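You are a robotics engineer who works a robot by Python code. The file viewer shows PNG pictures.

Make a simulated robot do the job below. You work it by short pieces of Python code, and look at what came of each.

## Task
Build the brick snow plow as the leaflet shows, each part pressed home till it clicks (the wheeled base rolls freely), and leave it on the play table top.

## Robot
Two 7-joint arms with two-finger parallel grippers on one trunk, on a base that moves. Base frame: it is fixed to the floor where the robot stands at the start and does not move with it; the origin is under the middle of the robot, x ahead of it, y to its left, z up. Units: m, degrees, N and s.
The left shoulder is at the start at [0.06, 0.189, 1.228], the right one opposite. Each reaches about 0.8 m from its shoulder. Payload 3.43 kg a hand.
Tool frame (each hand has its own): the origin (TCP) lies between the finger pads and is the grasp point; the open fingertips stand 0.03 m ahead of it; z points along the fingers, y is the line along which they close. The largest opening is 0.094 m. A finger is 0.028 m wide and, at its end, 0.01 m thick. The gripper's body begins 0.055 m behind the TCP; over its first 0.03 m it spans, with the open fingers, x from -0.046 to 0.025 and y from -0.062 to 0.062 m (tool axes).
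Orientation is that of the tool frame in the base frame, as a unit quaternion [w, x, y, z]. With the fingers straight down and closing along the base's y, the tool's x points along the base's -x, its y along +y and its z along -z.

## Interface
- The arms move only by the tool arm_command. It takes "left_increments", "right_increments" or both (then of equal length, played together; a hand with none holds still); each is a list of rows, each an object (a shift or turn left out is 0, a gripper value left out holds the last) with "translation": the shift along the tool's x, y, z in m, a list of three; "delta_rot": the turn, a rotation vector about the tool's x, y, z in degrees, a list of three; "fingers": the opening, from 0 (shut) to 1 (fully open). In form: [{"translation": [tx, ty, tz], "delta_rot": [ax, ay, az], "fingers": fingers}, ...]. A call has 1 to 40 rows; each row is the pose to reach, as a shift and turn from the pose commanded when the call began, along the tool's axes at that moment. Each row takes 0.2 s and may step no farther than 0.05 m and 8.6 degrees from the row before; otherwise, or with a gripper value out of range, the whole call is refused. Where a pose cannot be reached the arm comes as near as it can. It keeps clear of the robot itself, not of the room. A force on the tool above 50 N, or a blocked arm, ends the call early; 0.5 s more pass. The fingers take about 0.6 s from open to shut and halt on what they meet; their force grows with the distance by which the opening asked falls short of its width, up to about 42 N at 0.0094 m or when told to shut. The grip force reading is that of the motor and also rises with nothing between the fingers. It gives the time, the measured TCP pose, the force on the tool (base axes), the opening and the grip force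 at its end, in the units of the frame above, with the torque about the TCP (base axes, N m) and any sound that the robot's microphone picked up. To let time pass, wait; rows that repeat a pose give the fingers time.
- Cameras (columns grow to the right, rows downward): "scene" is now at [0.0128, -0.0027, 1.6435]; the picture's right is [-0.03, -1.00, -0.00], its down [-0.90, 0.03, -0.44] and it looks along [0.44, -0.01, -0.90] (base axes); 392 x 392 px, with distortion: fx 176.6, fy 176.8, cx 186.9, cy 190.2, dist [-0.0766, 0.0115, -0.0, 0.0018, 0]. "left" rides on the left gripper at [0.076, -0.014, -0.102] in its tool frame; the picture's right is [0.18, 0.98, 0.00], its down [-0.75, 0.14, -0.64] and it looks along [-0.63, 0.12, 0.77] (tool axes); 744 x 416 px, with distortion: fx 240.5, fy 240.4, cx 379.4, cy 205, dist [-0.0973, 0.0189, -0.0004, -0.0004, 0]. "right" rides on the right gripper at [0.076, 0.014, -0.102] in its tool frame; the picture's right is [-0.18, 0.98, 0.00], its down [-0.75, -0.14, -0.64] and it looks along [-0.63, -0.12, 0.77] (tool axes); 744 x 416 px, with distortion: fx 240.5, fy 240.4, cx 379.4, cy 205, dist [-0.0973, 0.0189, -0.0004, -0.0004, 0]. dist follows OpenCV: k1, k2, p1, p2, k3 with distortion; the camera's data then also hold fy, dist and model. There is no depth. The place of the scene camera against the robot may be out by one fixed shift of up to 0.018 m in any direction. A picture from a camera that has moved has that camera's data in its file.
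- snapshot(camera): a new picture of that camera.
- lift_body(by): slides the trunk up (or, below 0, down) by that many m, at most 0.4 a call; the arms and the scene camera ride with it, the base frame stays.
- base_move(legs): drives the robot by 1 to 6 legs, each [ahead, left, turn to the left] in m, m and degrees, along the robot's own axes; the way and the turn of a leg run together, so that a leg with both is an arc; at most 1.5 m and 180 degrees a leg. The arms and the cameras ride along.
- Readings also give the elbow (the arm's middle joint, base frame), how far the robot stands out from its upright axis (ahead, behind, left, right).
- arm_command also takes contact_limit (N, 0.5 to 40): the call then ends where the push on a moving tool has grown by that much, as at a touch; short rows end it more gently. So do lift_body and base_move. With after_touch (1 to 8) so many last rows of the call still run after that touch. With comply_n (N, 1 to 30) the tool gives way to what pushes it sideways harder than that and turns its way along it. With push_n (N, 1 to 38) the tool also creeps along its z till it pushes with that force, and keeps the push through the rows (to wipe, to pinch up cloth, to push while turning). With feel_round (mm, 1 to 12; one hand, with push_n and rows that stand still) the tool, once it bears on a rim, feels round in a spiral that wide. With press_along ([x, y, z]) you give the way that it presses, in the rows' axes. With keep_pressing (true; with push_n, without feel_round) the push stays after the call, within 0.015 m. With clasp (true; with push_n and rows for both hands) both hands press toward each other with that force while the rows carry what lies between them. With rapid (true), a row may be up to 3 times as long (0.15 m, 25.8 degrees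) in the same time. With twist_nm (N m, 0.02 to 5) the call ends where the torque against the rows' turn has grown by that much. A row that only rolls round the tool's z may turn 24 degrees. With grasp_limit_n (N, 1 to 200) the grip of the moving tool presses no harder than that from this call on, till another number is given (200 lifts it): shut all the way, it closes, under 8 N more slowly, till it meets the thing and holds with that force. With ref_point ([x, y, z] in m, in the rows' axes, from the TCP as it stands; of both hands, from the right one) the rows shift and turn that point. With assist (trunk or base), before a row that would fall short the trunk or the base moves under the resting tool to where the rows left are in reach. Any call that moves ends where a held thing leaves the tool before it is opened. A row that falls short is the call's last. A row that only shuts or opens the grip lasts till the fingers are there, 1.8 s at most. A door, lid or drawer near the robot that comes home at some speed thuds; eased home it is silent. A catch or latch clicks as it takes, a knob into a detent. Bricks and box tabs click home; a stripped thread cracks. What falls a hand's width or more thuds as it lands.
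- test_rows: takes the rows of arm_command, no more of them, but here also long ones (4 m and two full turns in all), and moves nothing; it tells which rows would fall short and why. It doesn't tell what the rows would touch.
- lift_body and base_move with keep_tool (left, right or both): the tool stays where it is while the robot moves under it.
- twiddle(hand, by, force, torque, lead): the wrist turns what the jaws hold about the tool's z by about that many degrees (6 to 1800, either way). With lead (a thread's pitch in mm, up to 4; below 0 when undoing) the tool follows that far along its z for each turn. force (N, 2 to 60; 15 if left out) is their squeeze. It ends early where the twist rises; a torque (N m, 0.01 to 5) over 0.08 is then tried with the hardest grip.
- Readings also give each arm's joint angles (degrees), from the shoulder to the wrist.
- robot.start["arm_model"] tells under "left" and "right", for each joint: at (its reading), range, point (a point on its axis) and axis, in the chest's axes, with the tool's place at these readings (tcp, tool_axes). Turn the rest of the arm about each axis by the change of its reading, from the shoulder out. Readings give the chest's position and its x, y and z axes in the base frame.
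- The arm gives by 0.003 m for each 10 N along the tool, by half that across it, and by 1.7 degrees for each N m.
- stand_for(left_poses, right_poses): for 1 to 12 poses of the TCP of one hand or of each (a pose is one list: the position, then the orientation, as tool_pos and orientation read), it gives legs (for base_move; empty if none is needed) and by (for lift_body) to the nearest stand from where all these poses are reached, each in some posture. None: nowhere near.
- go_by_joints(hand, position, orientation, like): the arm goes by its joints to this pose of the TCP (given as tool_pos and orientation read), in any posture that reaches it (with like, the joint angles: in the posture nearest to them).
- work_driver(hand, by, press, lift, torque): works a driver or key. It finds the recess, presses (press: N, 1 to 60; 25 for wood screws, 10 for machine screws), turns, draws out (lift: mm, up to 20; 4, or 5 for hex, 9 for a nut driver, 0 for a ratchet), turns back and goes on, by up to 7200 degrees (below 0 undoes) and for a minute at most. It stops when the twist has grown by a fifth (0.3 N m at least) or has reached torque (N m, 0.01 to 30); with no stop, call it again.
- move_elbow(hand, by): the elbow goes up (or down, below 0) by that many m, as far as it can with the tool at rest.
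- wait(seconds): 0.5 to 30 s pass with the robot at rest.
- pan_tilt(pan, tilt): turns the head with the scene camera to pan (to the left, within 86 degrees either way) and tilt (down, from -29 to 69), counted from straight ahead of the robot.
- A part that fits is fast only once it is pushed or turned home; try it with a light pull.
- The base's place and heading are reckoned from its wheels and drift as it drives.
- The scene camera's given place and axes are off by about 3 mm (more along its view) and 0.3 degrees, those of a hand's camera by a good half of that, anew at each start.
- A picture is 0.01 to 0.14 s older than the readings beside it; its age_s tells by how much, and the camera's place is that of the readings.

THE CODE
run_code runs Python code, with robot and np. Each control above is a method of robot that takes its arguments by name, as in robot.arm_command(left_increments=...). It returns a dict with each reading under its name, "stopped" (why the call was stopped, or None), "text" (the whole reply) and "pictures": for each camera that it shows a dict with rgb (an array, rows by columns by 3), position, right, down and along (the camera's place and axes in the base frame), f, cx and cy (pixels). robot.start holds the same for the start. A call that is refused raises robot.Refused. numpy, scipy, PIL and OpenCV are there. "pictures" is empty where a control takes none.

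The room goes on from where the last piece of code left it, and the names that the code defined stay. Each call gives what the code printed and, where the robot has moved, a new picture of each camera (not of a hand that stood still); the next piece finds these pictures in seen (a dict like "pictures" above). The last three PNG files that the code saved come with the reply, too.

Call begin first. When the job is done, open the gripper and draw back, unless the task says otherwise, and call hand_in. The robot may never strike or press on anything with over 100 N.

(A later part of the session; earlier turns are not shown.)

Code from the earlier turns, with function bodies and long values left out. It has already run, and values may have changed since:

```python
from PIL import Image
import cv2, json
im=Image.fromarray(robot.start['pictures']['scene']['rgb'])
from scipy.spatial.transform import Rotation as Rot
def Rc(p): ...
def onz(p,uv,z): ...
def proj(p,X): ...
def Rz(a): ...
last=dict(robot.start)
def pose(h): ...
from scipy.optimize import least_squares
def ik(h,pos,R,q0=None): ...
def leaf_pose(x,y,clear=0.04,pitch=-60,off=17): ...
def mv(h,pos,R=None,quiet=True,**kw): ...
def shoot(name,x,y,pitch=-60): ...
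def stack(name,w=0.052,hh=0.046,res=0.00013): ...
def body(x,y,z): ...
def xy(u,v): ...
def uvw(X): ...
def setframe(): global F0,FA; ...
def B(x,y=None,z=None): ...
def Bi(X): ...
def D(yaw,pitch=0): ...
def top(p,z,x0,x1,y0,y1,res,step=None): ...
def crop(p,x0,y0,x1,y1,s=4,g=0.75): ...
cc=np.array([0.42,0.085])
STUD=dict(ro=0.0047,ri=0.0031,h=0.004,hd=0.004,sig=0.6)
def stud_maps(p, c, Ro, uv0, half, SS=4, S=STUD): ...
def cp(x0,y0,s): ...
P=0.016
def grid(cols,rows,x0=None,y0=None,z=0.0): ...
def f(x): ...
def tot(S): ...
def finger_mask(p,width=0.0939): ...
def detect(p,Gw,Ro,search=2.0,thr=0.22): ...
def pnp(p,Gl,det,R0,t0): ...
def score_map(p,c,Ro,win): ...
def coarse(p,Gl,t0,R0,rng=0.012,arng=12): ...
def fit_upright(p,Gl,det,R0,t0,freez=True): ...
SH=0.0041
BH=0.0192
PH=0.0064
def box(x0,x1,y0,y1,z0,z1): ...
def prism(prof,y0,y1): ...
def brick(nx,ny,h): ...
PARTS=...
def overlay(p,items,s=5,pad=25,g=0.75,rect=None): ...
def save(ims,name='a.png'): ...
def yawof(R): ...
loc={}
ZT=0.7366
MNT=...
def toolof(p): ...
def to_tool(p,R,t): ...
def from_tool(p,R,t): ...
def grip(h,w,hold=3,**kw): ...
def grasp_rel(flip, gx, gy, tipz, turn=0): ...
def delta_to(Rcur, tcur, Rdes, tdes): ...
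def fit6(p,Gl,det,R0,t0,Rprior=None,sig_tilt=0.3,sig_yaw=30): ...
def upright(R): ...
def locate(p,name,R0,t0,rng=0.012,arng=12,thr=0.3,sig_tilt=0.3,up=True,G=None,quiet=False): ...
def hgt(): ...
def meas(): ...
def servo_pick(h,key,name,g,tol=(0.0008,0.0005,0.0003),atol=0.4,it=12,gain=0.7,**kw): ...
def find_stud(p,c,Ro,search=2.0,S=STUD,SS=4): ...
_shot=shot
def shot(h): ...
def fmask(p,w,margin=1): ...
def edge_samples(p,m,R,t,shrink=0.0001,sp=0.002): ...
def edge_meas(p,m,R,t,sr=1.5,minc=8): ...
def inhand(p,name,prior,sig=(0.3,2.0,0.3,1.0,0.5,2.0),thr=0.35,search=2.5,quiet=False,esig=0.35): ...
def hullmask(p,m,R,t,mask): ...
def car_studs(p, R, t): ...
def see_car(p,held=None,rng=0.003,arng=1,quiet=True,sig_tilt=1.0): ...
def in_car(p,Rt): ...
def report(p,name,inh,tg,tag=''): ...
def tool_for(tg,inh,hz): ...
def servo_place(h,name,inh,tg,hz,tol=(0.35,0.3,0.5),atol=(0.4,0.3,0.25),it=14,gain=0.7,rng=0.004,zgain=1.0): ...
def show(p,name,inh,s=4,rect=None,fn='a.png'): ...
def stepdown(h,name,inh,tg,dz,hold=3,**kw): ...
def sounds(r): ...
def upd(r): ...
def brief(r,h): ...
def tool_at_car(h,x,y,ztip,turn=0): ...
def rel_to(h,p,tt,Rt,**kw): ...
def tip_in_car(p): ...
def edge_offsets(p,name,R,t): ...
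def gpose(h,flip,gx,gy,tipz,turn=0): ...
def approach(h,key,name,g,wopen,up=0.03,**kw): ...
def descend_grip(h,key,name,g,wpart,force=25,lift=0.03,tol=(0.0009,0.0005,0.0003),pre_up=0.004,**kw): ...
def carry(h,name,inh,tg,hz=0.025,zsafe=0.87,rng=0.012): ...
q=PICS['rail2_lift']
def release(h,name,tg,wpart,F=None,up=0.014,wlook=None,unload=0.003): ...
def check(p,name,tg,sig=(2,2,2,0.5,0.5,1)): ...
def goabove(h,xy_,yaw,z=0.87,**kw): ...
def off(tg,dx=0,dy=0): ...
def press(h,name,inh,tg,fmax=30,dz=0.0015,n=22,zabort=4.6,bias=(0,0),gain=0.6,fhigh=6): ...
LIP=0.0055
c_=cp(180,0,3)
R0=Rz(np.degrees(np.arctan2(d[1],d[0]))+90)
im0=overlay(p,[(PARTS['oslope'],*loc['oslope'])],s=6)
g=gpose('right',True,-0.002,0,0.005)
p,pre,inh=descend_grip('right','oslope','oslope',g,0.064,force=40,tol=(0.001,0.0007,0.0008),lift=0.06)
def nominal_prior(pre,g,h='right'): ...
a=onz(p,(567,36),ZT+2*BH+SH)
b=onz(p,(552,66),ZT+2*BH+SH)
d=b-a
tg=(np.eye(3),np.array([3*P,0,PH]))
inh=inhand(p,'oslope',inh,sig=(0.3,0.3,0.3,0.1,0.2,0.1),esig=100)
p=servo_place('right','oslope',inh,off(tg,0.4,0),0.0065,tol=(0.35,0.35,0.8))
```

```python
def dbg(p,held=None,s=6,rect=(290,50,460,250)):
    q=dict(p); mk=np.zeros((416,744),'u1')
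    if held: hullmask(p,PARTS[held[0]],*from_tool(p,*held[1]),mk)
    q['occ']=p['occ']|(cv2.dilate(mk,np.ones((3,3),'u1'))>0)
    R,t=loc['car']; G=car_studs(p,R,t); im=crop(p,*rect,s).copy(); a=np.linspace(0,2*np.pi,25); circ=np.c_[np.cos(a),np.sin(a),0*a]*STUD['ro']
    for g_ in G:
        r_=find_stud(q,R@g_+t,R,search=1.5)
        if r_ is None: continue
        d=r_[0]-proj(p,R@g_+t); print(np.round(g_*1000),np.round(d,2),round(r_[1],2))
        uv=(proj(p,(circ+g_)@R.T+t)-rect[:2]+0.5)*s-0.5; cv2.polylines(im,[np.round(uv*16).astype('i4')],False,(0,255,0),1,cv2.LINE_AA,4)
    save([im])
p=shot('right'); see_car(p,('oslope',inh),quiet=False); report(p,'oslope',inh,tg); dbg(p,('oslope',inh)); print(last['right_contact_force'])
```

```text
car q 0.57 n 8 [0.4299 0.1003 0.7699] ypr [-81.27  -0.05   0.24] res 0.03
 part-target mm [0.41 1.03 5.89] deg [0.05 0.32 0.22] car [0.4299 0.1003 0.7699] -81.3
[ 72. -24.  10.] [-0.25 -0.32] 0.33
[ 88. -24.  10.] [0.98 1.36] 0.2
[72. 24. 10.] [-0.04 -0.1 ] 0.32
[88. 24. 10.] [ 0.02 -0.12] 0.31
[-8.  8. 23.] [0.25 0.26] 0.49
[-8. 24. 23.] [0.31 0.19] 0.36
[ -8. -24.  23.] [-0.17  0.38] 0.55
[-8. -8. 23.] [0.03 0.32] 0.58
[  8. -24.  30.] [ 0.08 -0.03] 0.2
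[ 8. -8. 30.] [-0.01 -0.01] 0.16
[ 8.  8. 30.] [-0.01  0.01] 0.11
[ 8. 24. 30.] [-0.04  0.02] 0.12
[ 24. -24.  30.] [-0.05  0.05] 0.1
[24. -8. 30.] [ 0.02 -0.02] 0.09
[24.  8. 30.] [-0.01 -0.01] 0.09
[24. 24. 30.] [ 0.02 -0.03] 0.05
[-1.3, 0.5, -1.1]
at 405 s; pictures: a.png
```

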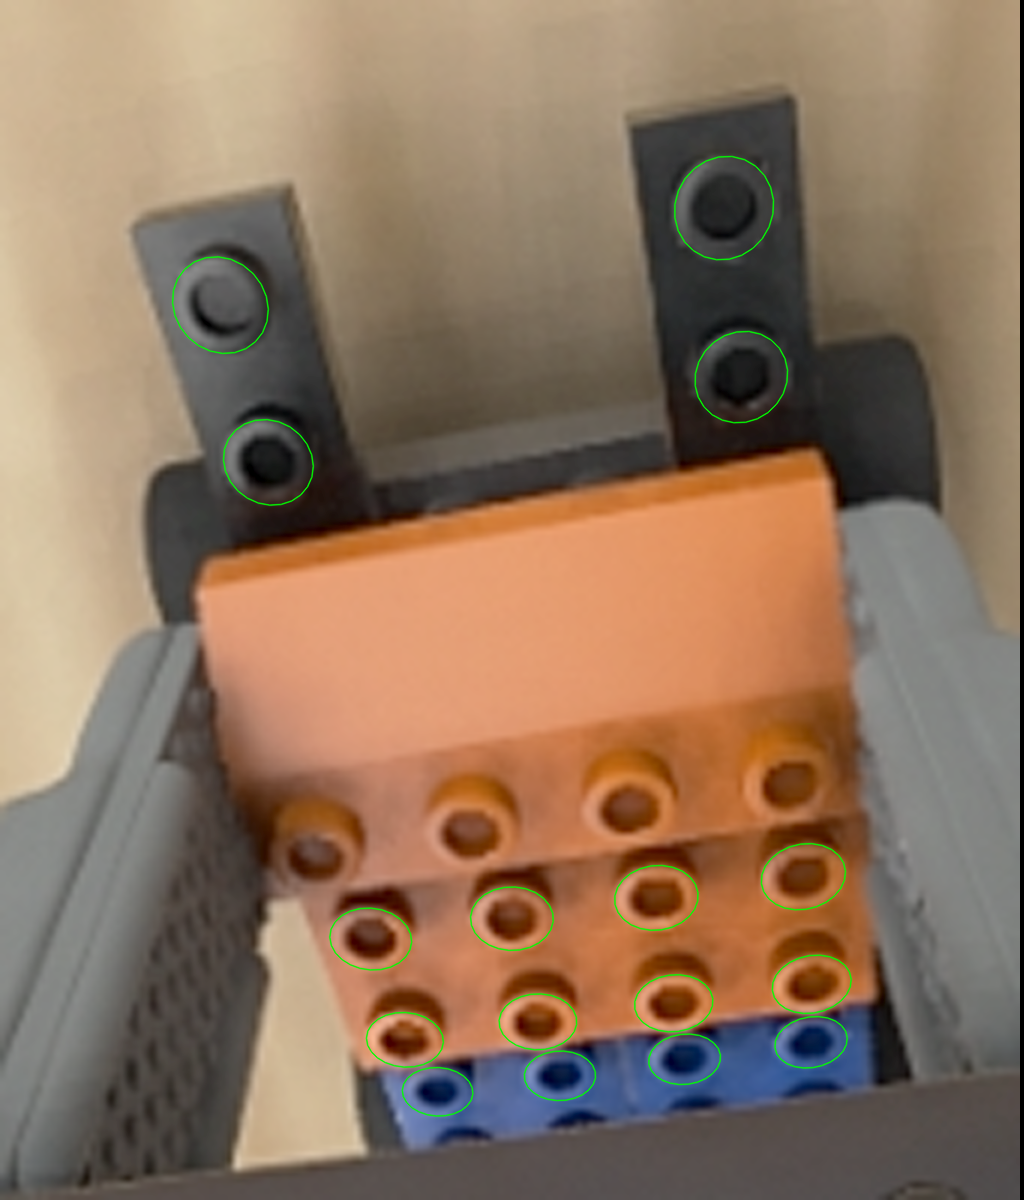

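```python
def see_car(p,held=None,rng=0.003,arng=1,quiet=True,sig_tilt=0.35):
    q=dict(p); mk=np.zeros((416,744),'u1')
    if held: hullmask(p,PARTS[held[0]],*from_tool(p,*held[1]),mk)
    q['occ']=p['occ']|(cv2.dilate(mk,np.ones((3,3),'u1'))>0)
    R,t=loc['car']; R=upright(R); G=car_studs(p,R,t); uv=np.round(proj(p,G@R.T+t)).astype(int)
    ins=(uv[:,0]>8)&(uv[:,0]<735)&(uv[:,1]>6)&(uv[:,1]<405); G,uv=G[ins],uv[ins]
    G=G[~q['occ'][uv[:,1],uv[:,0]]]
    loc['car']=locate(q,'car',R,t,rng=rng,arng=arng,G=G,thr=0.36,sig_tilt=sig_tilt,quiet=quiet)
    return loc['car']
p=servo_place('right','oslope',inh,off(tg,0.4,0),0.006,tol=(0.45,0.4,0.9),atol=(0.6,0.6,0.4),it=8)
ck,p=press('right','oslope',inh,tg,bias=(0.2,0),zabort=5.0,gain=0.7,fmax=18)
if ck:
    r,p,e,F=stepdown('right','oslope',inh,tg,0.001)
    p,est=release('right','oslope',tg,0.064,unload=0.003)
    show(p,'oslope',est)
```

```text
it 0 part-target mm [-0.02  1.01  5.96] deg [ 0.23 -0.04  0.06] car [0.4298 0.1003 0.7702] -81.1
  it 3 part-target mm [ 0.25 -0.25  6.49] deg [0.24 0.04 0.06] car [0.43   0.1008 0.7697] -81.3
F [-0.  -0.3  0.2] T [-0.   -0.01 -0.05] part-target mm [ 0.86 -0.51  4.87] deg [ 0.17 -0.09  0.12] car [0.4279 0.1005 0.7695] -81.2
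F [-0.1 -0.4 -0.5] T [-0.02 -0.    0.03] part-target mm [0.52 0.68 4.39] deg [-0.43  0.05  0.09] car [0.4282 0.1027 0.7694] -81.2
F [-0.1  1.9  2. ] T [ 0.12  0.01 -0.04] part-target mm [ 0.33 -0.09  3.63] deg [-0.08  0.02 -0.2 ] car [0.4293 0.1022 0.7691] -81.0
F [0.3 2.7 4.1] T [ 0.13 -0.05 -0.04] part-target mm [ 0.31 -0.11  3.47] deg [-0.11 -0.07 -0.18] car [0.4292 0.1023 0.7692] -81.0
F [0.  1.  7.2] T [ 0.02 -0.04  0.04] part-target mm [ 0.3  -0.09  3.16] deg [-0.28 -0.07 -0.15] car [0.4292 0.1023 0.7692] -81.0
F [0.1 2.4 8.5] T [ 0.11 -0.02 -0.02] part-target mm [ 0.28 -0.12  1.03] deg [-0.26  0.06 -0.11] car [0.4287 0.1011 0.7698] -81.1
   ## t=413.5 ['heard: click']
right pos [0.4365 0.0574 0.8139] yaw 98.9 z [-0.007  0.005 -1.   ] F [ 1.4 -0.1 14.1] w 0.0624 g 42.1 stop: 
F [ 0.1  1.8 14.4] T [ 0.09 -0.09 -0.02] part-target mm [ 0.29 -0.11  0.26] deg [-0.08 -0.33 -0.11] car [0.4273 0.1022 0.7685] -81.1
F [ 0.3  0.9 16.2] T [ 0.06 -0.14  0.01] part-target mm [ 0.31 -0.11  0.26] deg [-0.08 -0.34 -0.09] car [0.4274 0.1026 0.7685] -81.1
right pos [0.4371 0.0564 0.8142] yaw 98.8 z [-0.008  0.003 -1.   ] F [-1.  -0.2  0.9] w 0.0721 g 0.0 stop: 
  fit oslope : studs [0, 1, 2, 3] shift [-0.1   0.04  0.18  0.01  0.    0.2 ] res [0.01 0.01 0.03 0.02] edges 110 0.20
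CHECK part-target mm [-0.1  -0.04 -0.18] deg [ 0.01 -0.01 -0.2 ] car [0.4277 0.1034 0.7697] -81.1
at 417 s; pictures: scene, right, a.png
```

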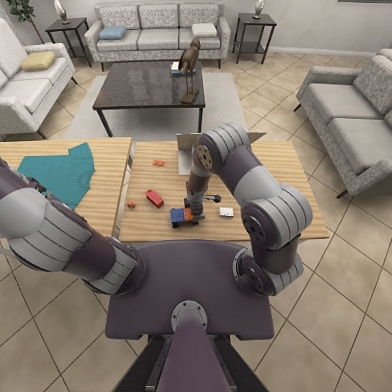

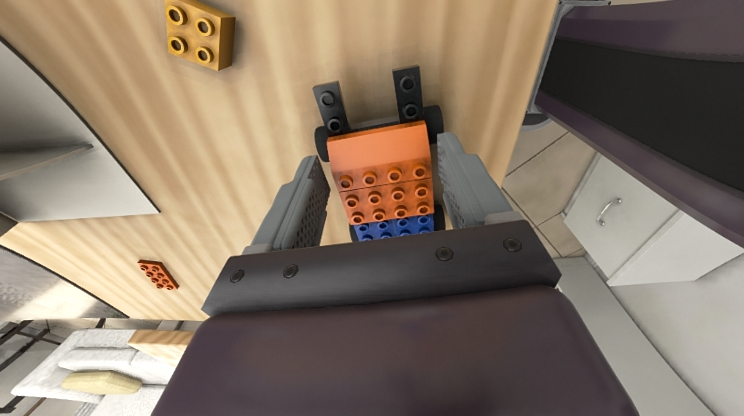

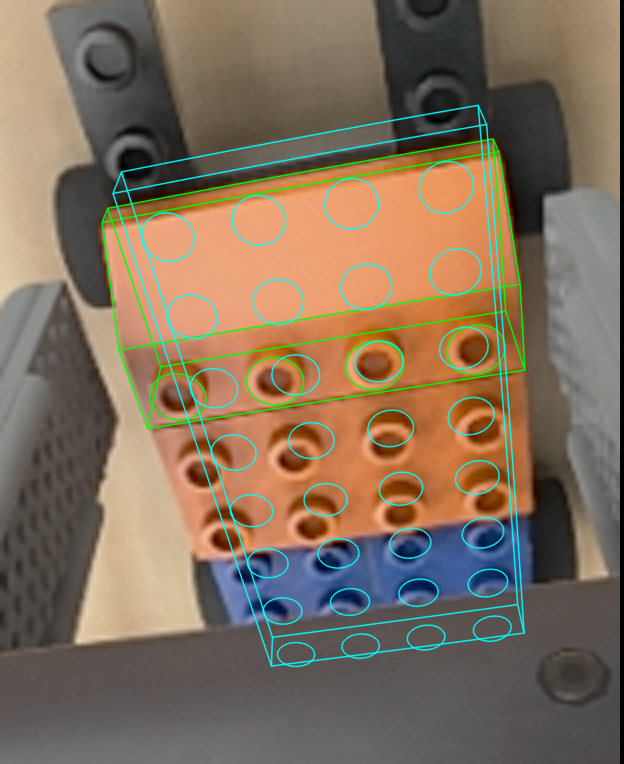

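```python
bl=[]
cb=np.array([0.525,0.255])
goabove('right',B(cb[0],cb[1],0),60,z=0.87,fingers=1.0)
for yaw,z,back in [(130,0.835,0.01),(85,0.835,0.015),(40,0.835,0.02),(-5,0.835,0.015),(-50,0.835,0.01),(-95,0.835,0.015),(-140,0.84,0.02)]:
    o=cb-back*np.array([np.cos(np.radians(yaw)),np.sin(np.radians(yaw))])
    try: mv('right',B(o[0],o[1],z),D(yaw),hold=1)
    except RuntimeError: continue
    bl.append(shot('right'))
save([crop(q,260,60,500,240,3) for q in bl[:2]],'a.png')
Image.fromarray(np.vstack([np.hstack([crop(q,260,60,500,240,3) for q in bl[i:i+2]]) for i in (0,2,4)])).save('a.png')
print(len(bl))
```

```text
TEST: right hand would fall short: row 6, 7 (row 6: joint 7 at its end (1 is at the shoulder); short by 0.002 m and 6.0 degrees; no clear posture reaches the last pose from here; it does with the base 0.1 m ahead and 0.0 to the left; it does with the tool turned by [9.0, 12.0, 0.0] degrees about the base axes; with assist the robot looks for a place from which the rows are in reach)
6
at 431 s; pictures: scene, right, a.png
```

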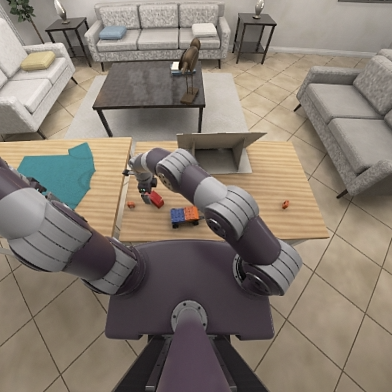

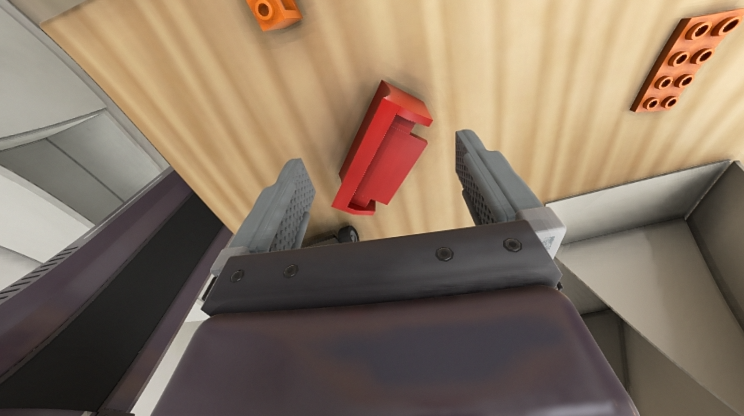

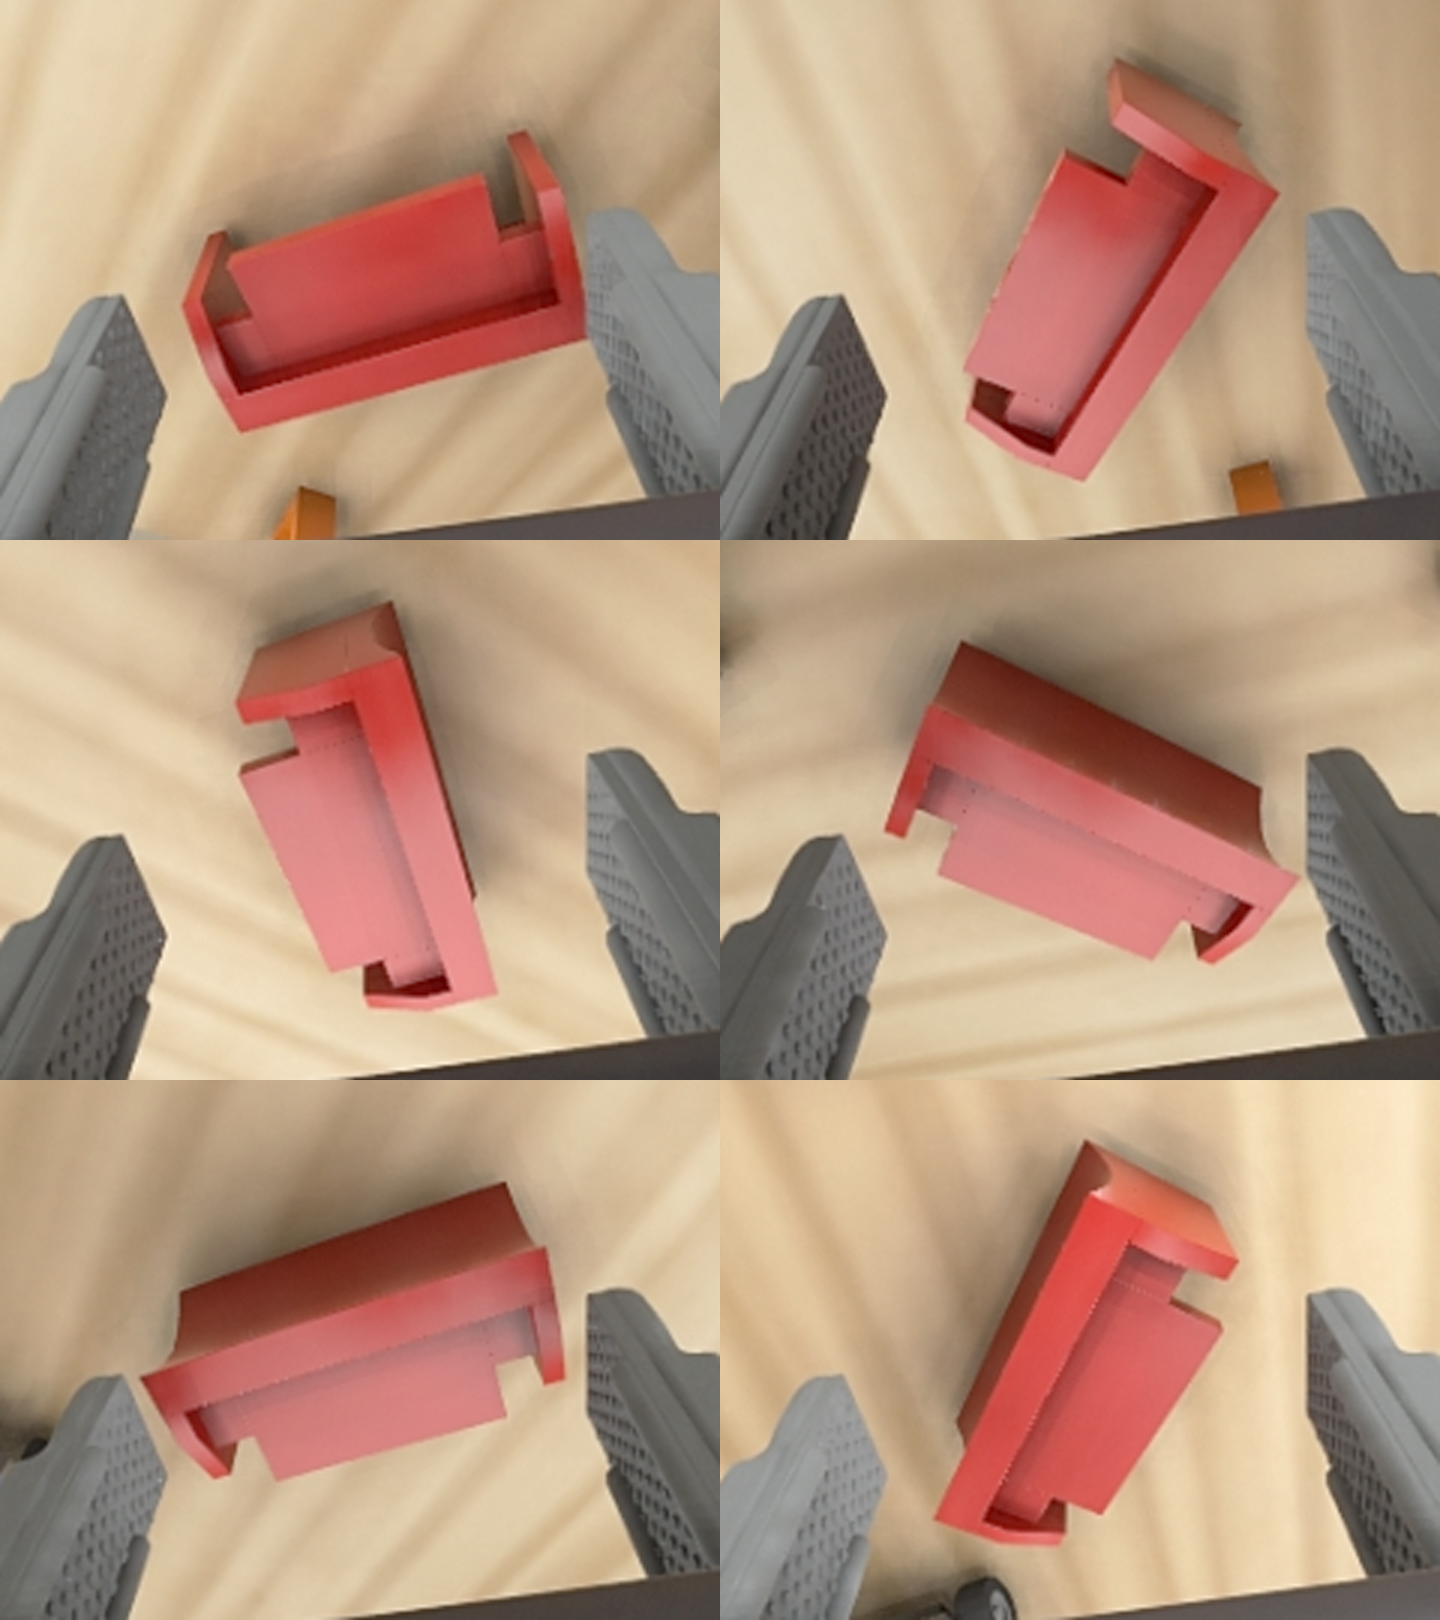

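```python
obs={0:dict(prt_p=(485,184),prt_m=(228,265),prb_p=(481,174),prb_m=(234,254),n_p=(499,242),n_m=(249,318),tf_m=(240,431),ri_p=(558,301),ri_m=(241,393),wbo_p=(525,130),wbi_p=(507,137),wbo_m=(210,237),wbi_m=(227,231),wto_p=(560,187),wti_p=(539,193),wto_m=(183,304),wti_m=(201,298)),
1:dict(prt_p=(1064,152),prt_m=(964,373),n_p=(1127,186),n_m=(1010,390),tf_p=(1279,192),tf_m=(1084,481),ri_p=(1217,192),ri_m=(1053,454),wto_p=(1122,104),wti_p=(1111,124),wbo_p=(1117,58),bf_p=(1240,124)),
2:dict(prt_p=(239,773),prt_m=(330,972),n_p=(298,755),tf_p=(403,656),tf_m=(496,994),bf_p=(392,601),bf_m=(476,896),ri_p=(355,701),ri_m=(448,990),wto_p=(236,704),wti_p=(243,724),wbo_p=(257,649),wto_m=(367,1007)),
3:dict(bf_p=(962,641),bf_m=(1260,789),tf_p=(932,703),tf_m=(1300,877),prt_p=(938,874),prt_m=(1154,960),wto_p=(885,831),wti_p=(903,838),wto_m=(1213,964),ri_p=(931,759),ri_m=(1254,905)),
4:dict(bf_p=(181,1291),bf_m=(505,1182),tf_p=(140,1378),tf_m=(545,1246),prt_p=(277,1481),prt_m=(507,1416),wto_p=(214,1478),wto_m=(565,1380),wti_m=(545,1385),ri_p=(185,1411),ri_m=(534,1305)),
5:dict(bf_m=(1086,1140),bf_p=(956,1424),tf_m=(1092,1190),tf_p=(934,1520),prt_m=(1222,1329),prt_p=(1102,1514),n_m=(1169,1303),wto_m=(1238,1260),wti_m=(1229,1279),wto_p=(1060,1545),ri_m=(1129,1243),ri_p=(984,1522))}
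names=['wp','zp','xn','zt','xf','W','Wi','xb','zb','xfb','xw','zw','zwb']; v0=np.array([32,6.4,0,14,29.7,48,42.8,16,-30,29.7,-8.8,8,-30.])
def bpt(k,v):
    d=dict(zip(names,v)); n,s=k.split('_'); s=1 if s=='p' else -1
    x,y,z={'prt':(-15.8,d['wp'],d['zp']),'prb':(-15.8,d['wp'],0),'n':(d['xn'],d['wp'],d['zp']),'tf':(d['xf'],d['W'],d['zt']),'ri':(d['xb'],d['Wi'],d['zt']),'bf':(d['xfb'],d['W'],d['zb']),'wbo':(d['xw'],d['W'],d['zwb']),'wbi':(d['xw'],d['Wi'],d['zwb']),'wto':(d['xw'],d['W'],d['zw']),'wti':(d['xw'],d['Wi'],d['zw'])}[n]
    return np.array([x,s*y,z])/1000
c_=cp(260,60,3)
def f(x):
    v=x[:13]; R=Rz(x[16]); t=x[13:16]; out=[]
    for i,o in obs.items():
        dd=x[17+6*i:23+6*i]; q=dict(bl[i]); Rn=Rot.from_rotvec(dd[3:],degrees=True).as_matrix()@Rc(q); q['position']=q['position']+dd[:3]/1000; q['right'],q['down'],q['along']=Rn.T
        X=np.array([bpt(k,v) for k in o])@R.T+t; uv=np.array([c_(u%720,w%540) for u,w in o.values()])
        out+=[(proj(q,X)-uv).ravel()/0.35,dd/np.array([.5,.5,.5,.2,.2,.2])]
    return np.concatenate(out)
s=least_squares(f,np.r_[v0,B(0.525,0.255,ZT+0.03),FA+135,np.zeros(36)],loss='soft_l1',x_scale=np.r_[np.ones(13),[1e-3]*3,1,np.ones(36)])
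print(dict(zip(names,np.round(s.x[:13],2))),Bi(s.x[13:16]),s.x[16]-FA,np.median(np.abs(s.fun)),np.abs(s.fun).max())
BV=s.x[:13].copy(); loc['blade']=(Rz(s.x[16]),s.x[13:16].copy())
```

```text
{'wp': np.float64(31.69), 'zp': np.float64(6.42), 'xn': np.float64(-0.93), 'zt': np.float64(13.65), 'xf': np.float64(27.73), 'W': np.float64(47.53), 'Wi': np.float64(42.28), 'xb': np.float64(15.56), 'zb': np.float64(-35.46), 'xfb': np.float64(27.79), 'xw': np.float64(-9.86), 'zw': np.float64(6.31), 'zwb': np.float64(-34.87)} [0.528  0.2506 0.7728] 138.24126029513937 0.5245979082323515 4.809200766248003
at 431 s; pictures: none, as the robot has not moved
```

```python
def blade_model(v):
    d={k:x/1000 for k,x in zip(names,v)}; xr=-0.0158; A=lambda *a:np.array(a,float); E=[]
    E+=[(A(xr,-d['wp'],d['zp']),A(xr,d['wp'],d['zp'])),(A(xr,-d['wp'],0),A(xr,d['wp'],0)),(A(d['xb'],-d['Wi'],d['zt']),A(d['xb'],d['Wi'],d['zt'])),(A(d['xf'],-d['W'],d['zt']),A(d['xf'],d['W'],d['zt'])),(A(d['xfb'],-d['W'],d['zb']),A(d['xfb'],d['W'],d['zb']))]
    for s in(-1,1):
        E+=[(A(xr,s*d['wp'],d['zp']),A(d['xn'],s*d['wp'],d['zp'])),(A(xr,s*d['wp'],0),A(d['xn'],s*d['wp'],0)),(A(d['xn'],s*d['wp'],d['zp']),A(d['xn'],s*d['Wi'],d['zp'])),
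            (A(d['xb'],s*d['W'],d['zt']),A(d['xf'],s*d['W'],d['zt'])),(A(d['xw'],s*d['W'],d['zb']),A(d['xfb'],s*d['W'],d['zb'])),
            (A(d['xw'],s*d['W'],d['zb']),A(d['xw'],s*d['W'],d['zw'])),(A(d['xw'],s*d['Wi'],d['zb']),A(d['xw'],s*d['Wi'],d['zw'])),(A(d['xw'],s*d['Wi'],d['zw']),A(d['xw'],s*d['W'],d['zw'])),(A(d['xw'],s*d['Wi'],d['zb']),A(d['xw'],s*d['W'],d['zb']))]
    bx=lambda x0,x1,y0,y1,z0,z1:np.array([[x,y,z] for x in(x0,x1) for y in(y0,y1) for z in(z0,z1)])
    pr=lambda prof,y0,y1:np.array([[x,y,z] for x,z in prof for y in(y0,y1)])
    H=[bx(xr,d['xb'],-d['wp'],d['wp'],0,d['zp']),bx(d['xn'],d['xb'],-d['Wi'],d['Wi'],0,d['zp']),
       pr([(d['xb'],d['zt']),(d['xf'],d['zt']),(0.021,-0.008),(d['xb'],-0.008)],-d['W'],d['W']),pr([(d['xb'],d['zb']),(d['xfb'],d['zb']),(0.021,-0.008),(d['xb'],-0.008)],-d['W'],d['W'])]
    for s in(-1,1): H.append(pr([(d['xw'],d['zb']),(d['xw'],d['zw']),(0.002,0.012),(d['xb'],d['zt']),(d['xb'],d['zb'])],s*d['Wi'],s*d['W']))
    return dict(G=np.zeros((0,3)),E=E,H=H)
_es=edge_samples
def edge_samples(p,m,R,t): return _es(p,m,R,t,shrink=0.0 if 'H' in m else 0.00028,sp=0.0015 if 'H' in m else 0.002)
def edge_param(m,X):
    out=[]
    for x in X:
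        best=min((np.linalg.norm(np.cross(x-a,(b-a)/np.linalg.norm(b-a)))+max(0,abs((x-(a+b)/2)@(b-a)/np.linalg.norm(b-a))-np.linalg.norm(b-a)/2),k) for k,(a,b) in enumerate(m['E']))
        a,b=m['E'][best[1]]; out.append((best[1],(x-a)@(b-a)/((b-a)@(b-a))))
    return np.array([o[0] for o in out]),np.array([o[1] for o in out])
x=s.x.copy()
def camq(i,x):
    dd=x[17+6*i:23+6*i]; q=bl[i].copy(); Rn=Rot.from_rotvec(dd[3:],degrees=True).as_matrix()@Rc(q); q['position']=q['position']+dd[:3]/1000; q['right'],q['down'],q['along']=Rn.T; return q
for it in range(3):
    m=blade_model(x[:13]); M_=[]
    for i in range(6):
        X,eu,nn=edge_meas(camq(i,x),m,Rz(x[16]),x[13:16],sr=1.5 if it==0 else 1.0); M_.append((*edge_param(m,X),eu,nn))
    def f2(x):
        E=np.array(blade_model(x[:13])['E']); out=[(x[:13]-BV)/1.0]
        for i,(k,a,eu,nn) in enumerate(M_):
            X=E[k,0]+(E[k,1]-E[k,0])*a[:,None]
            out+=[((proj(camq(i,x),X@Rz(x[16]).T+x[13:16])-eu)*nn).sum(1)/0.25,x[17+6*i:23+6*i]/np.array([.5,.5,.5,.2,.2,.2])]
        return np.concatenate(out)
    s2=least_squares(f2,x,loss='soft_l1',x_scale=np.r_[np.ones(13),[1e-3]*3,1,np.ones(36)]); x=s2.x
    print(dict(zip(names,[float(a) for a in np.round(x[:13],2)])),Bi(x[13:16]),x[16]-FA,np.median(np.abs(s2.fun))*0.25,len(s2.fun))
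BV=x[:13].copy(); PARTS['blade']=blade_model(BV); loc['blade']=(Rz(x[16]),x[13:16].copy())
save([overlay(camq(i,x),[(PARTS['blade'],*loc['blade'])],s=5,pad=8) for i in (0,2,5)])
```

```text
{'wp': 31.57, 'zp': 6.26, 'xn': -0.45, 'zt': 13.58, 'xf': 27.94, 'W': 47.57, 'Wi': 42.29, 'xb': 15.98, 'zb': -35.86, 'xfb': 28.12, 'xw': -9.62, 'zw': 6.19, 'zwb': -34.87} [0.528 0.25  0.774] 138.2443577644947 0.08445820878255705 1595
{'wp': 31.56, 'zp': 6.26, 'xn': -0.42, 'zt': 13.56, 'xf': 27.92, 'W': 47.55, 'Wi': 42.24, 'xb': 15.97, 'zb': -35.8, 'xfb': 28.1, 'xw': -9.61, 'zw': 6.17, 'zwb': -34.87} [0.5281 0.2499 0.7741] 138.23362901862768 0.09735110056692473 1614
{'wp': 31.56, 'zp': 6.24, 'xn': -0.42, 'zt': 13.55, 'xf': 27.91, 'W': 47.54, 'Wi': 42.23, 'xb': 15.97, 'zb': -35.81, 'xfb': 28.09, 'xw': -9.61, 'zw': 6.17, 'zwb': -34.87} [0.5281 0.2499 0.7742] 138.242161476067 0.09904723552639585 1609
at 431 s; pictures: a.png
```

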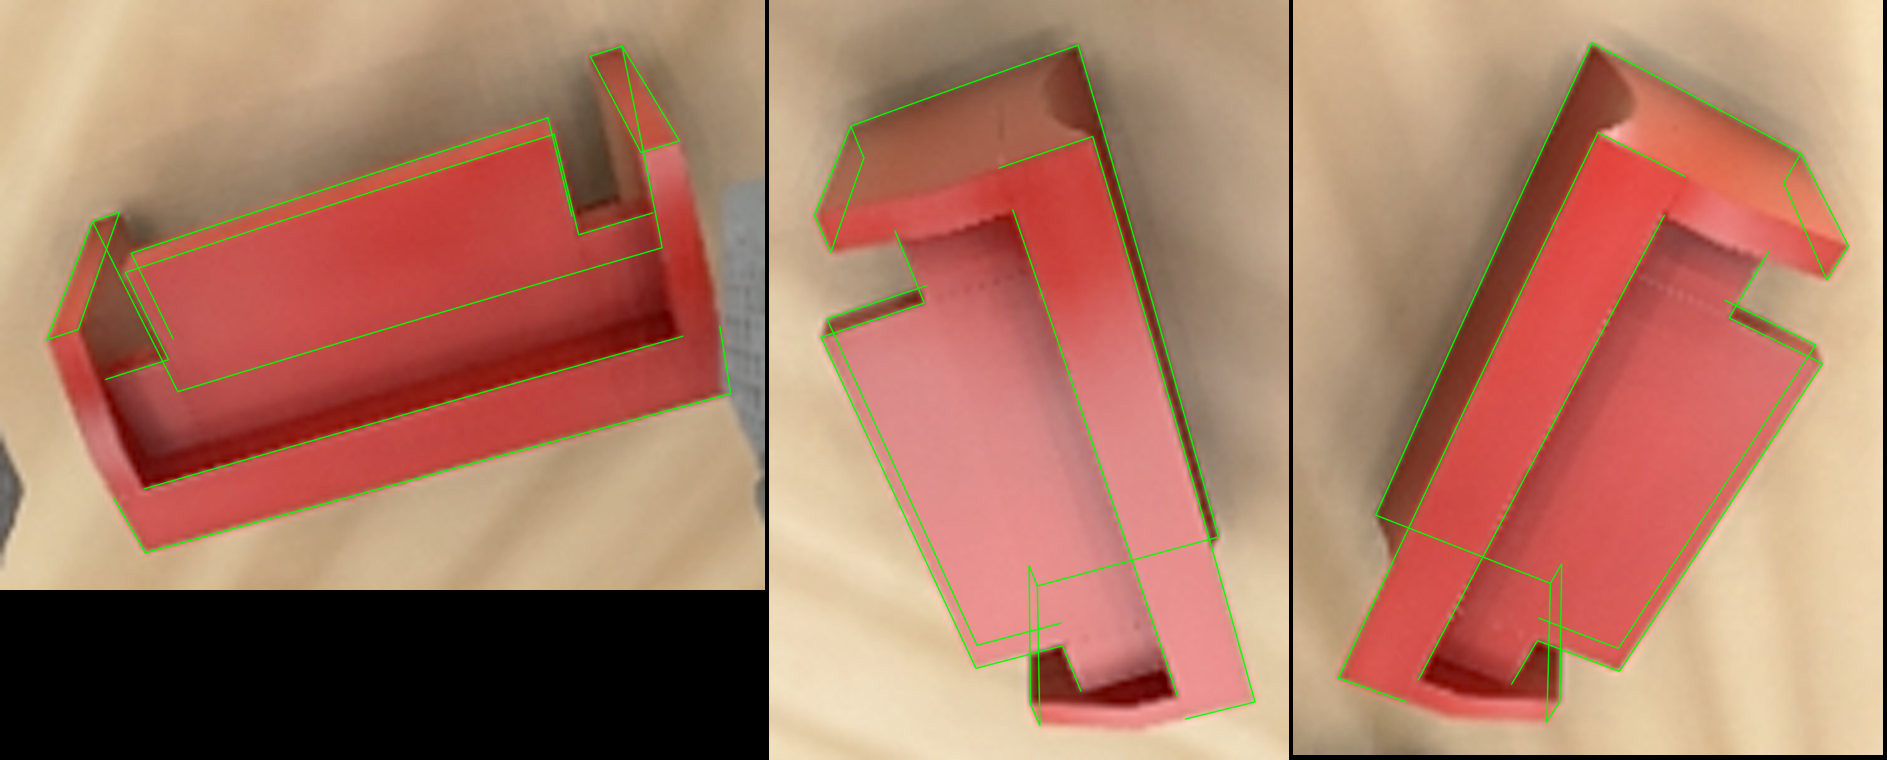

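```python
_locate=locate
def locate(p,name,R0,t0,**kw):
    if len(PARTS[name]['G'])>0: return _locate(p,name,R0,t0,**kw)
    est=to_tool(p,upright(R0),t0)
    est=inhand(p,name,est,sig=(3,3,3,0.4,0.4,2),search=4,quiet=True,esig=0.6)
    est=inhand(p,name,est,sig=(2,2,2,0.4,0.4,1),search=1.5,quiet=kw.get('quiet',False),esig=0.3)
    return from_tool(p,*est)
mv('right',B(0.52,0.26,0.86),D(-20)); mv('right',B(0.52,0.26,0.86),D(48))
g=gpose('right',False,0.02195,0,0.0068,turn=-90)
p=approach('right','blade','blade',g,0.034,up=0.018)
p=shot('right'); loc['blade']=locate(p,'blade',*loc['blade']); print(delta_to(*to_tool(p,*loc['blade']),*g))
save([overlay(p,[(PARTS['blade'],*loc['blade'])],s=6,pad=20)])
```

```text
fit blade : studs [] shift [ 0.03  0.    0.01 -0.01  0.04  0.01] res [] edges 258 0.10
  fit blade : studs [] shift [ 0.01  0.01 -0.02 -0.01 -0.01 -0.  ] res [] edges 261 0.10
(array([ 0.0004, -0.0002,  0.0173]), array([-0.0886, -0.3119,  0.1239]))
at 437 s; pictures: scene, right, a.png
```

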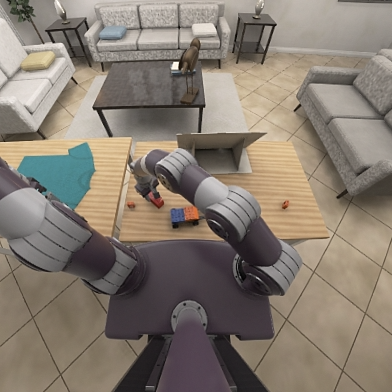

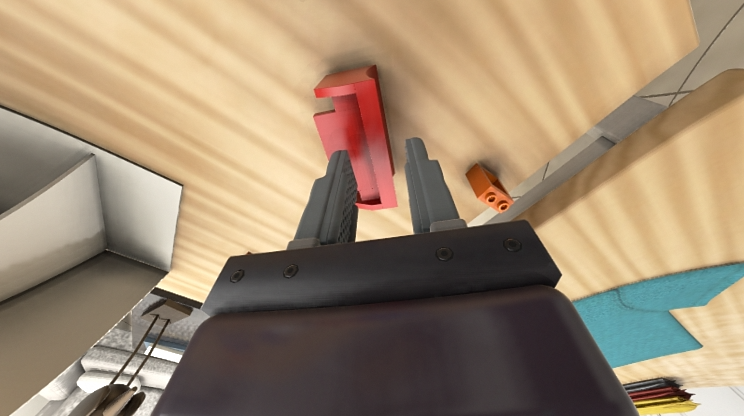

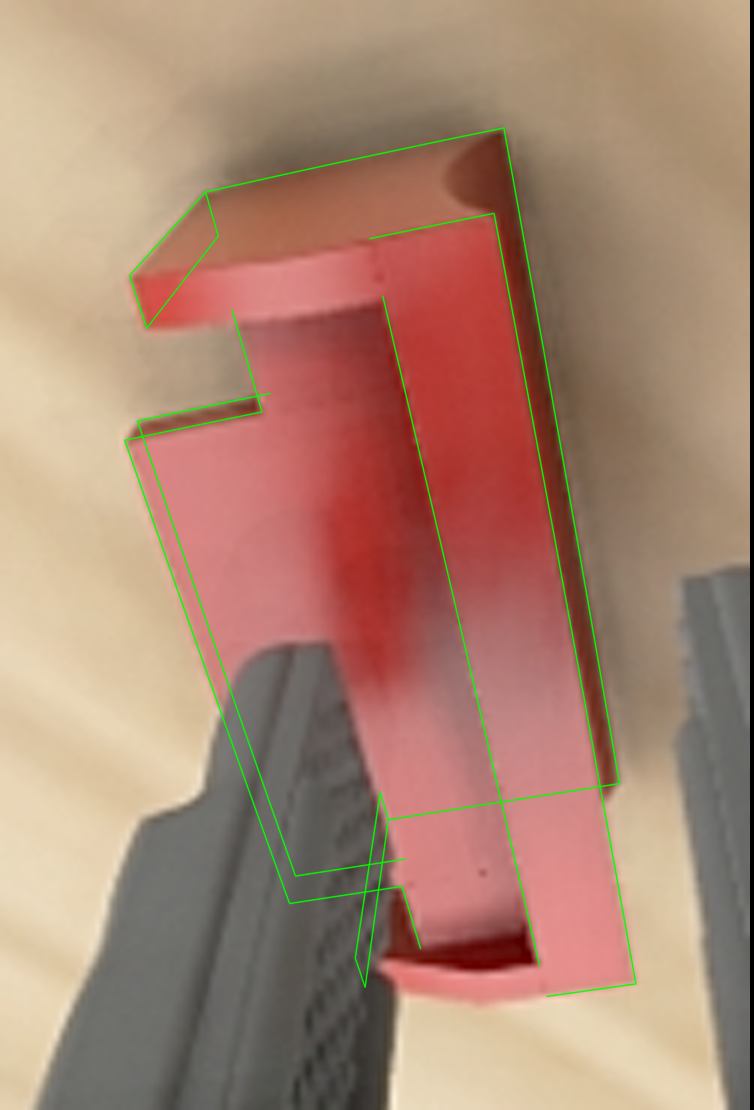

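```python
g=gpose('right',False,0.02195,0,0.0071,turn=-90)
grip('right',0.026)
p,pre,inh=descend_grip('right','blade','blade',g,0.012,force=40,tol=(0.001,0.0007,0.0005),lift=0.03,pre_up=0.003)
inh=inhand(p,'blade',pre,sig=(1,2,1,5,1,2),search=4,esig=0.5); inh=inhand(p,'blade',inh,sig=(1,2,1,5,1,2),search=1.5,esig=0.3); print(*[np.round(a*k,2) for a,k in zip(delta_to(*inh,*g),(1000,1))])
save([overlay(p,[(PARTS['blade'],*from_tool(p,*inh))],s=6,pad=20)])
```

```text
right pos [0.5106 0.2655 0.8313] yaw 48.4 z [-0.005 -0.006 -1.   ] F [ 0.1  0.1 -0.1] w 0.026 g 0.1 stop: 
  it 0 err mm [ 0.52 -0.31  4.7 ] deg [-0.13  0.62 -0.33]
  it 2 err mm [-0.47 -0.25  0.09] deg [-0.11  0.37  0.15]
right pos [0.5109 0.2646 0.8158] yaw 48.0 z [-0.006 -0.002 -1.   ] F [ 0.1 -0.4 -0.6] w 0.0178 g 0.0 stop: 
right pos [0.5108 0.2645 0.8157] yaw 48.0 z [-0.008 -0.002 -1.   ] F [-0.1 -0.8  1. ] w 0.0107 g 42.0 stop: 
right pos [0.512  0.263  0.8441] yaw 48.0 z [-0.006 -0.002 -1.   ] F [-0.2  1.1  0.2] w 0.0107 g 42.2 stop: 
  fit blade : studs [] shift [-0.26  0.14 -0.13  0.17 -0.58 -0.1 ] res [] edges 172 0.09
  vs plan [-0.3   0.    0.03] [ 0.07 -0.21  0.05]
  fit blade : studs [] shift [-0.24  0.17 -0.27  0.19 -0.66 -0.14] res [] edges 173 0.10
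  fit blade : studs [] shift [-0.   -0.01  0.02  0.01  0.02  0.  ] res [] edges 173 0.10
[-0.22  0.05 -0.08] [ 0.09 -0.27  0.  ]
at 444 s; pictures: scene, right, a.png
```

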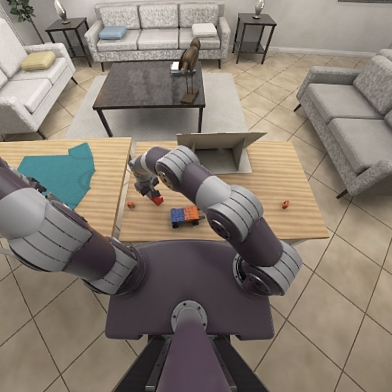

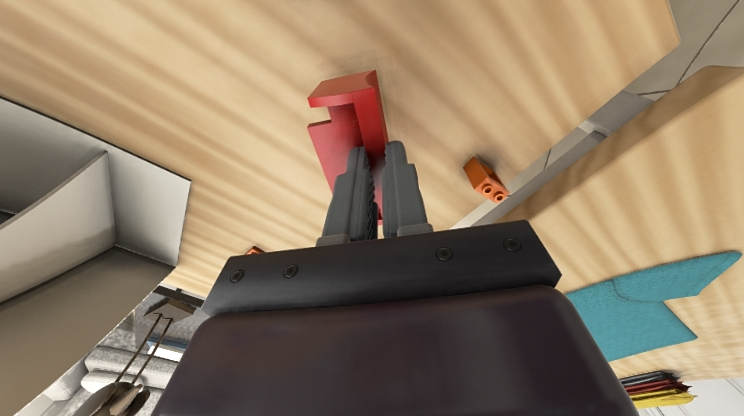

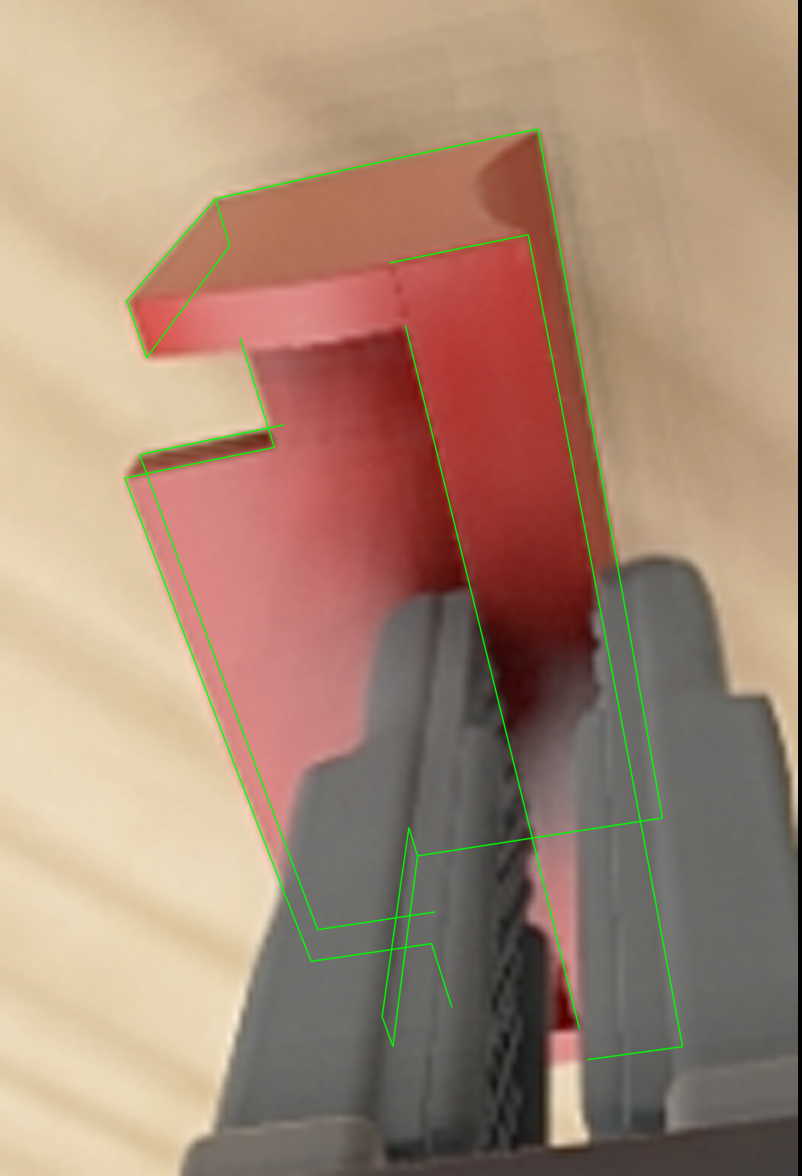

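```python
inhB=inh; gB=g
p0,R0=pose('right'); mv('right',np.r_[p0[:2],0.90],R0,step=0.02)
mv('right',B(0.47,0.0,0.90),D(115),step=0.025,astep=5)
mv('right',B(0.47,-0.16,0.90),D(186),step=0.025,astep=5,quiet=False); print(last['right_joint angles'])
mv('left',B(0.42,0.30,0.92),D(0))
calL=[]
cc=Bi(loc['car'][1])[:2]+[-0.003,0.02]
for yaw,z,back in [(0,0.86,0.0),(45,0.85,0.0),(0,0.85,0.01),(-45,0.85,0.005),(-81,0.85,0.005),(-120,0.85,0),(-81,0.87,-0.02),(-81,0.86,-0.035)]:
    o=cc+back*np.array([np.cos(np.radians(yaw)),np.sin(np.radians(yaw))])
    mv('left',B(o[0],o[1],z),D(yaw),hold=1)
    calL.append(_shot('left'))
MNT['left']=(Rot.from_matrix(np.array([p['tR'].T@Rc(p) for p in calL])).mean().as_matrix(),np.mean([p['tR'].T@(p['position']-p['tp']) for p in calL],0)); print(MNT['left'])
keep=loc['car']
for q in calL:
    q['occ']=fmask(q,0.0939); see_car(q,rng=0.005,arng=2,quiet=False)
q=calL[4]; see_car(q); im=q['rgb'].copy(); im[q['occ']]//=2
dbg(q,rect=(280,20,500,240),s=4); Image.fromarray(im).save('b.png')
```

```text
TEST: right hand would fall short: row 8, 9, 10 (row 8: joint 7 at its end (1 is at the shoulder); short by 0.004 m and 2.0 degrees; another posture of the arm reaches the last pose; with assist the robot looks for a place from which the rows are in reach)
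Traceback (most recent call last):
  File "code71", line 5, in <module>
    mv('right',B(0.47,-0.16,0.90),D(186),step=0.025,astep=5,quiet=False); print(last['right_joint angles'])
    ~~^^^^^^^^^^^^^^^^^^^^^^^^^^^^^^^^^^^^^^^^^^^^^^^^^^^^^^^^^^^^^^^^^^
  File "code18", line 5, in mv
    print('TEST:',t); raise RuntimeError('short')
                      ^^^^^^^^^^^^^^^^^^^^^^^^^^^
RuntimeError: short
at 449 s; pictures: scene, right
```

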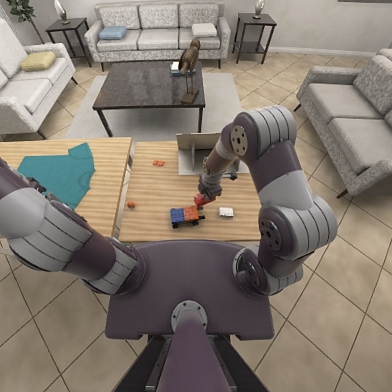

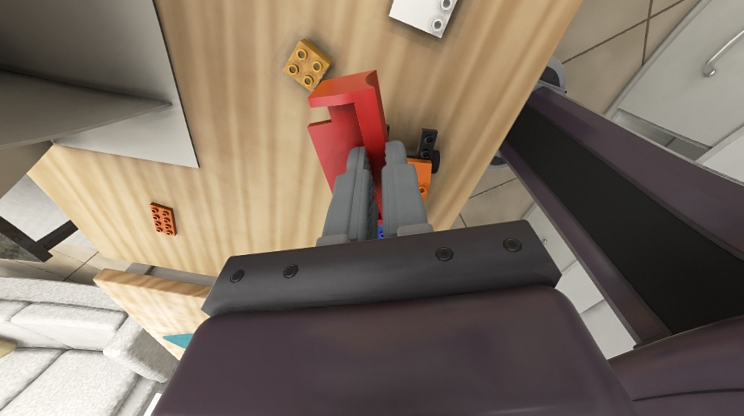

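```python
tgB=(np.eye(3),np.array([5*P+0.0002,0,PH]))
tt,Rt=tool_for(tgB,inhB,0.0); print(Bi(tt),ik('right',tt,Rt,q0=[-21,30,30,90,0,30,-160]))
mv('right',B(0.47,-0.18,0.90),D(140),step=0.025,astep=5,quiet=False); print(last['right_joint angles'])
mv('left',B(0.42,0.30,0.92),D(0))
calL=[]
cc=Bi(loc['car'][1])[:2]+[-0.003,0.02]
for yaw,z,back in [(0,0.86,0.0),(45,0.85,0.0),(0,0.85,0.01),(-45,0.85,0.005),(-81,0.85,0.005),(-120,0.85,0),(-81,0.87,-0.02),(-81,0.86,-0.035)]:
    o=cc+back*np.array([np.cos(np.radians(yaw)),np.sin(np.radians(yaw))])
    mv('left',B(o[0],o[1],z),D(yaw),hold=1)
    calL.append(_shot('left'))
MNT['left']=(Rot.from_matrix(np.array([p['tR'].T@Rc(p) for p in calL])).mean().as_matrix(),np.mean([p['tR'].T@(p['position']-p['tp']) for p in calL],0)); print(MNT['left'])
keep=loc['car']
for q in calL:
    q['occ']=fmask(q,0.0939); see_car(q,rng=0.005,arng=2,quiet=False)
q=calL[4]; see_car(q); im=q['rgb'].copy(); im[q['occ']]//=2
dbg(q,rect=(280,20,500,240),s=4); Image.fromarray(im).save('b.png')
```

```text
[0.4437 0.0016 0.8155] (array([ -20.6,   28.9,   44. ,  101. ,   -0.2,    5.8, -167.7]), np.float64(0.0))
right pos [ 0.4687 -0.1794  0.8978] yaw 139.8 z [-0.001 -0.002 -1.   ] F [-0.1  0.9  0.1] w 0.0107 g 42.2 stop: 
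[13.6, 15.9, 39.6, 105.8, -0.5, 18.8, -152.5]
(array([[ 0.1846, -0.7542, -0.6301],
       [ 0.9828,  0.1417,  0.1184],
       [-0.0001, -0.6412,  0.7674]]), array([ 0.0759, -0.0139, -0.102 ]))
car q 0.70 n 27 [0.427  0.1034 0.7708] ypr [-80.95   0.08  -0.1 ] res 0.09
car q 0.65 n 30 [0.4266 0.1011 0.7706] ypr [-80.53   0.02  -0.07] res 0.08
car q 0.66 n 29 [0.4273 0.1032 0.7706] ypr [-80.91  -0.03  -0.2 ] res 0.13
car q 0.69 n 28 [0.4274 0.1036 0.7709] ypr [-80.97  -0.05  -0.08] res 0.09
car q 0.66 n 29 [0.4267 0.1038 0.7714] ypr [-80.95  -0.15  -0.27] res 0.07
car q 0.65 n 28 [0.4285 0.1046 0.7712] ypr [-81.09  -0.12   0.15] res 0.07
car q 0.64 n 28 [0.4271 0.105  0.7705] ypr [-80.87  -0.09  -0.25] res 0.08
car q 0.68 n 24 [0.4272 0.1049 0.7706] ypr [-80.89   0.03   0.05] res 0.07
[ 72. -24.  10.] [-2.07 -0.83] 0.1
[72. 24. 10.] [-0.01 -0.01] 0.08
[-56.   8.  23.] [ 0.03 -0.  ] 0.16
[-56.  24.  23.] [-0.05 -0.  ] 0.13
[-40.   8.  23.] [ 0.07 -0.02] 0.11
[-40.  24.  23.] [ 0.09 -0.04] 0.1
[-24.   8.  23.] [-0.09 -0.08] 0.13
[-24.  24.  23.] [ 0.08 -0.14] 0.07
[-8.  8. 23.] [ 0.1  -0.07] 0.22
[-8. 24. 23.] [ 0.17 -0.07] 0.19
[-56. -24.  23.] [0.02 0.42] 0.11
[-56.  -8.  23.] [-0.08  0.24] 0.12
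[-40. -24.  23.] [0.05 0.18] 0.12
[-40.  -8.  23.] [-0.05  0.12] 0.11
[-24. -24.  23.] [0.02 0.05] 0.13
[-24.  -8.  23.] [-0.07 -0.01] 0.12
[ -8. -24.  23.] [ 0.08 -0.08] 0.2
[-8. -8. 23.] [ 0.06 -0.03] 0.22
[  8. -24.  30.] [-0.05  0.  ] 0.08
[ 8. -8. 30.] [-0.13 -0.05] 0.09
[ 8.  8. 30.] [-0.06  0.05] 0.08
[ 8. 24. 30.] [0.03 0.07] 0.07
[ 24. -24.  30.] [-0.02 -0.06] 0.11
[24. -8. 30.] [-0.02 -0.03] 0.11
[24.  8. 30.] [-0.04 -0.02] 0.1
[24. 24. 30.] [0.07 0.03] 0.07
[ 40. -24.  30.] [-0.13  0.15] 0.07
[40. -8. 30.] [0.01 0.04] 0.06
[40.  8. 30.] [-0.04  0.05] 0.05
[40. 24. 30.] [-0.03 -0.05] 0.05
at 466 s; pictures: scene, right, left, a.png, b.png
```

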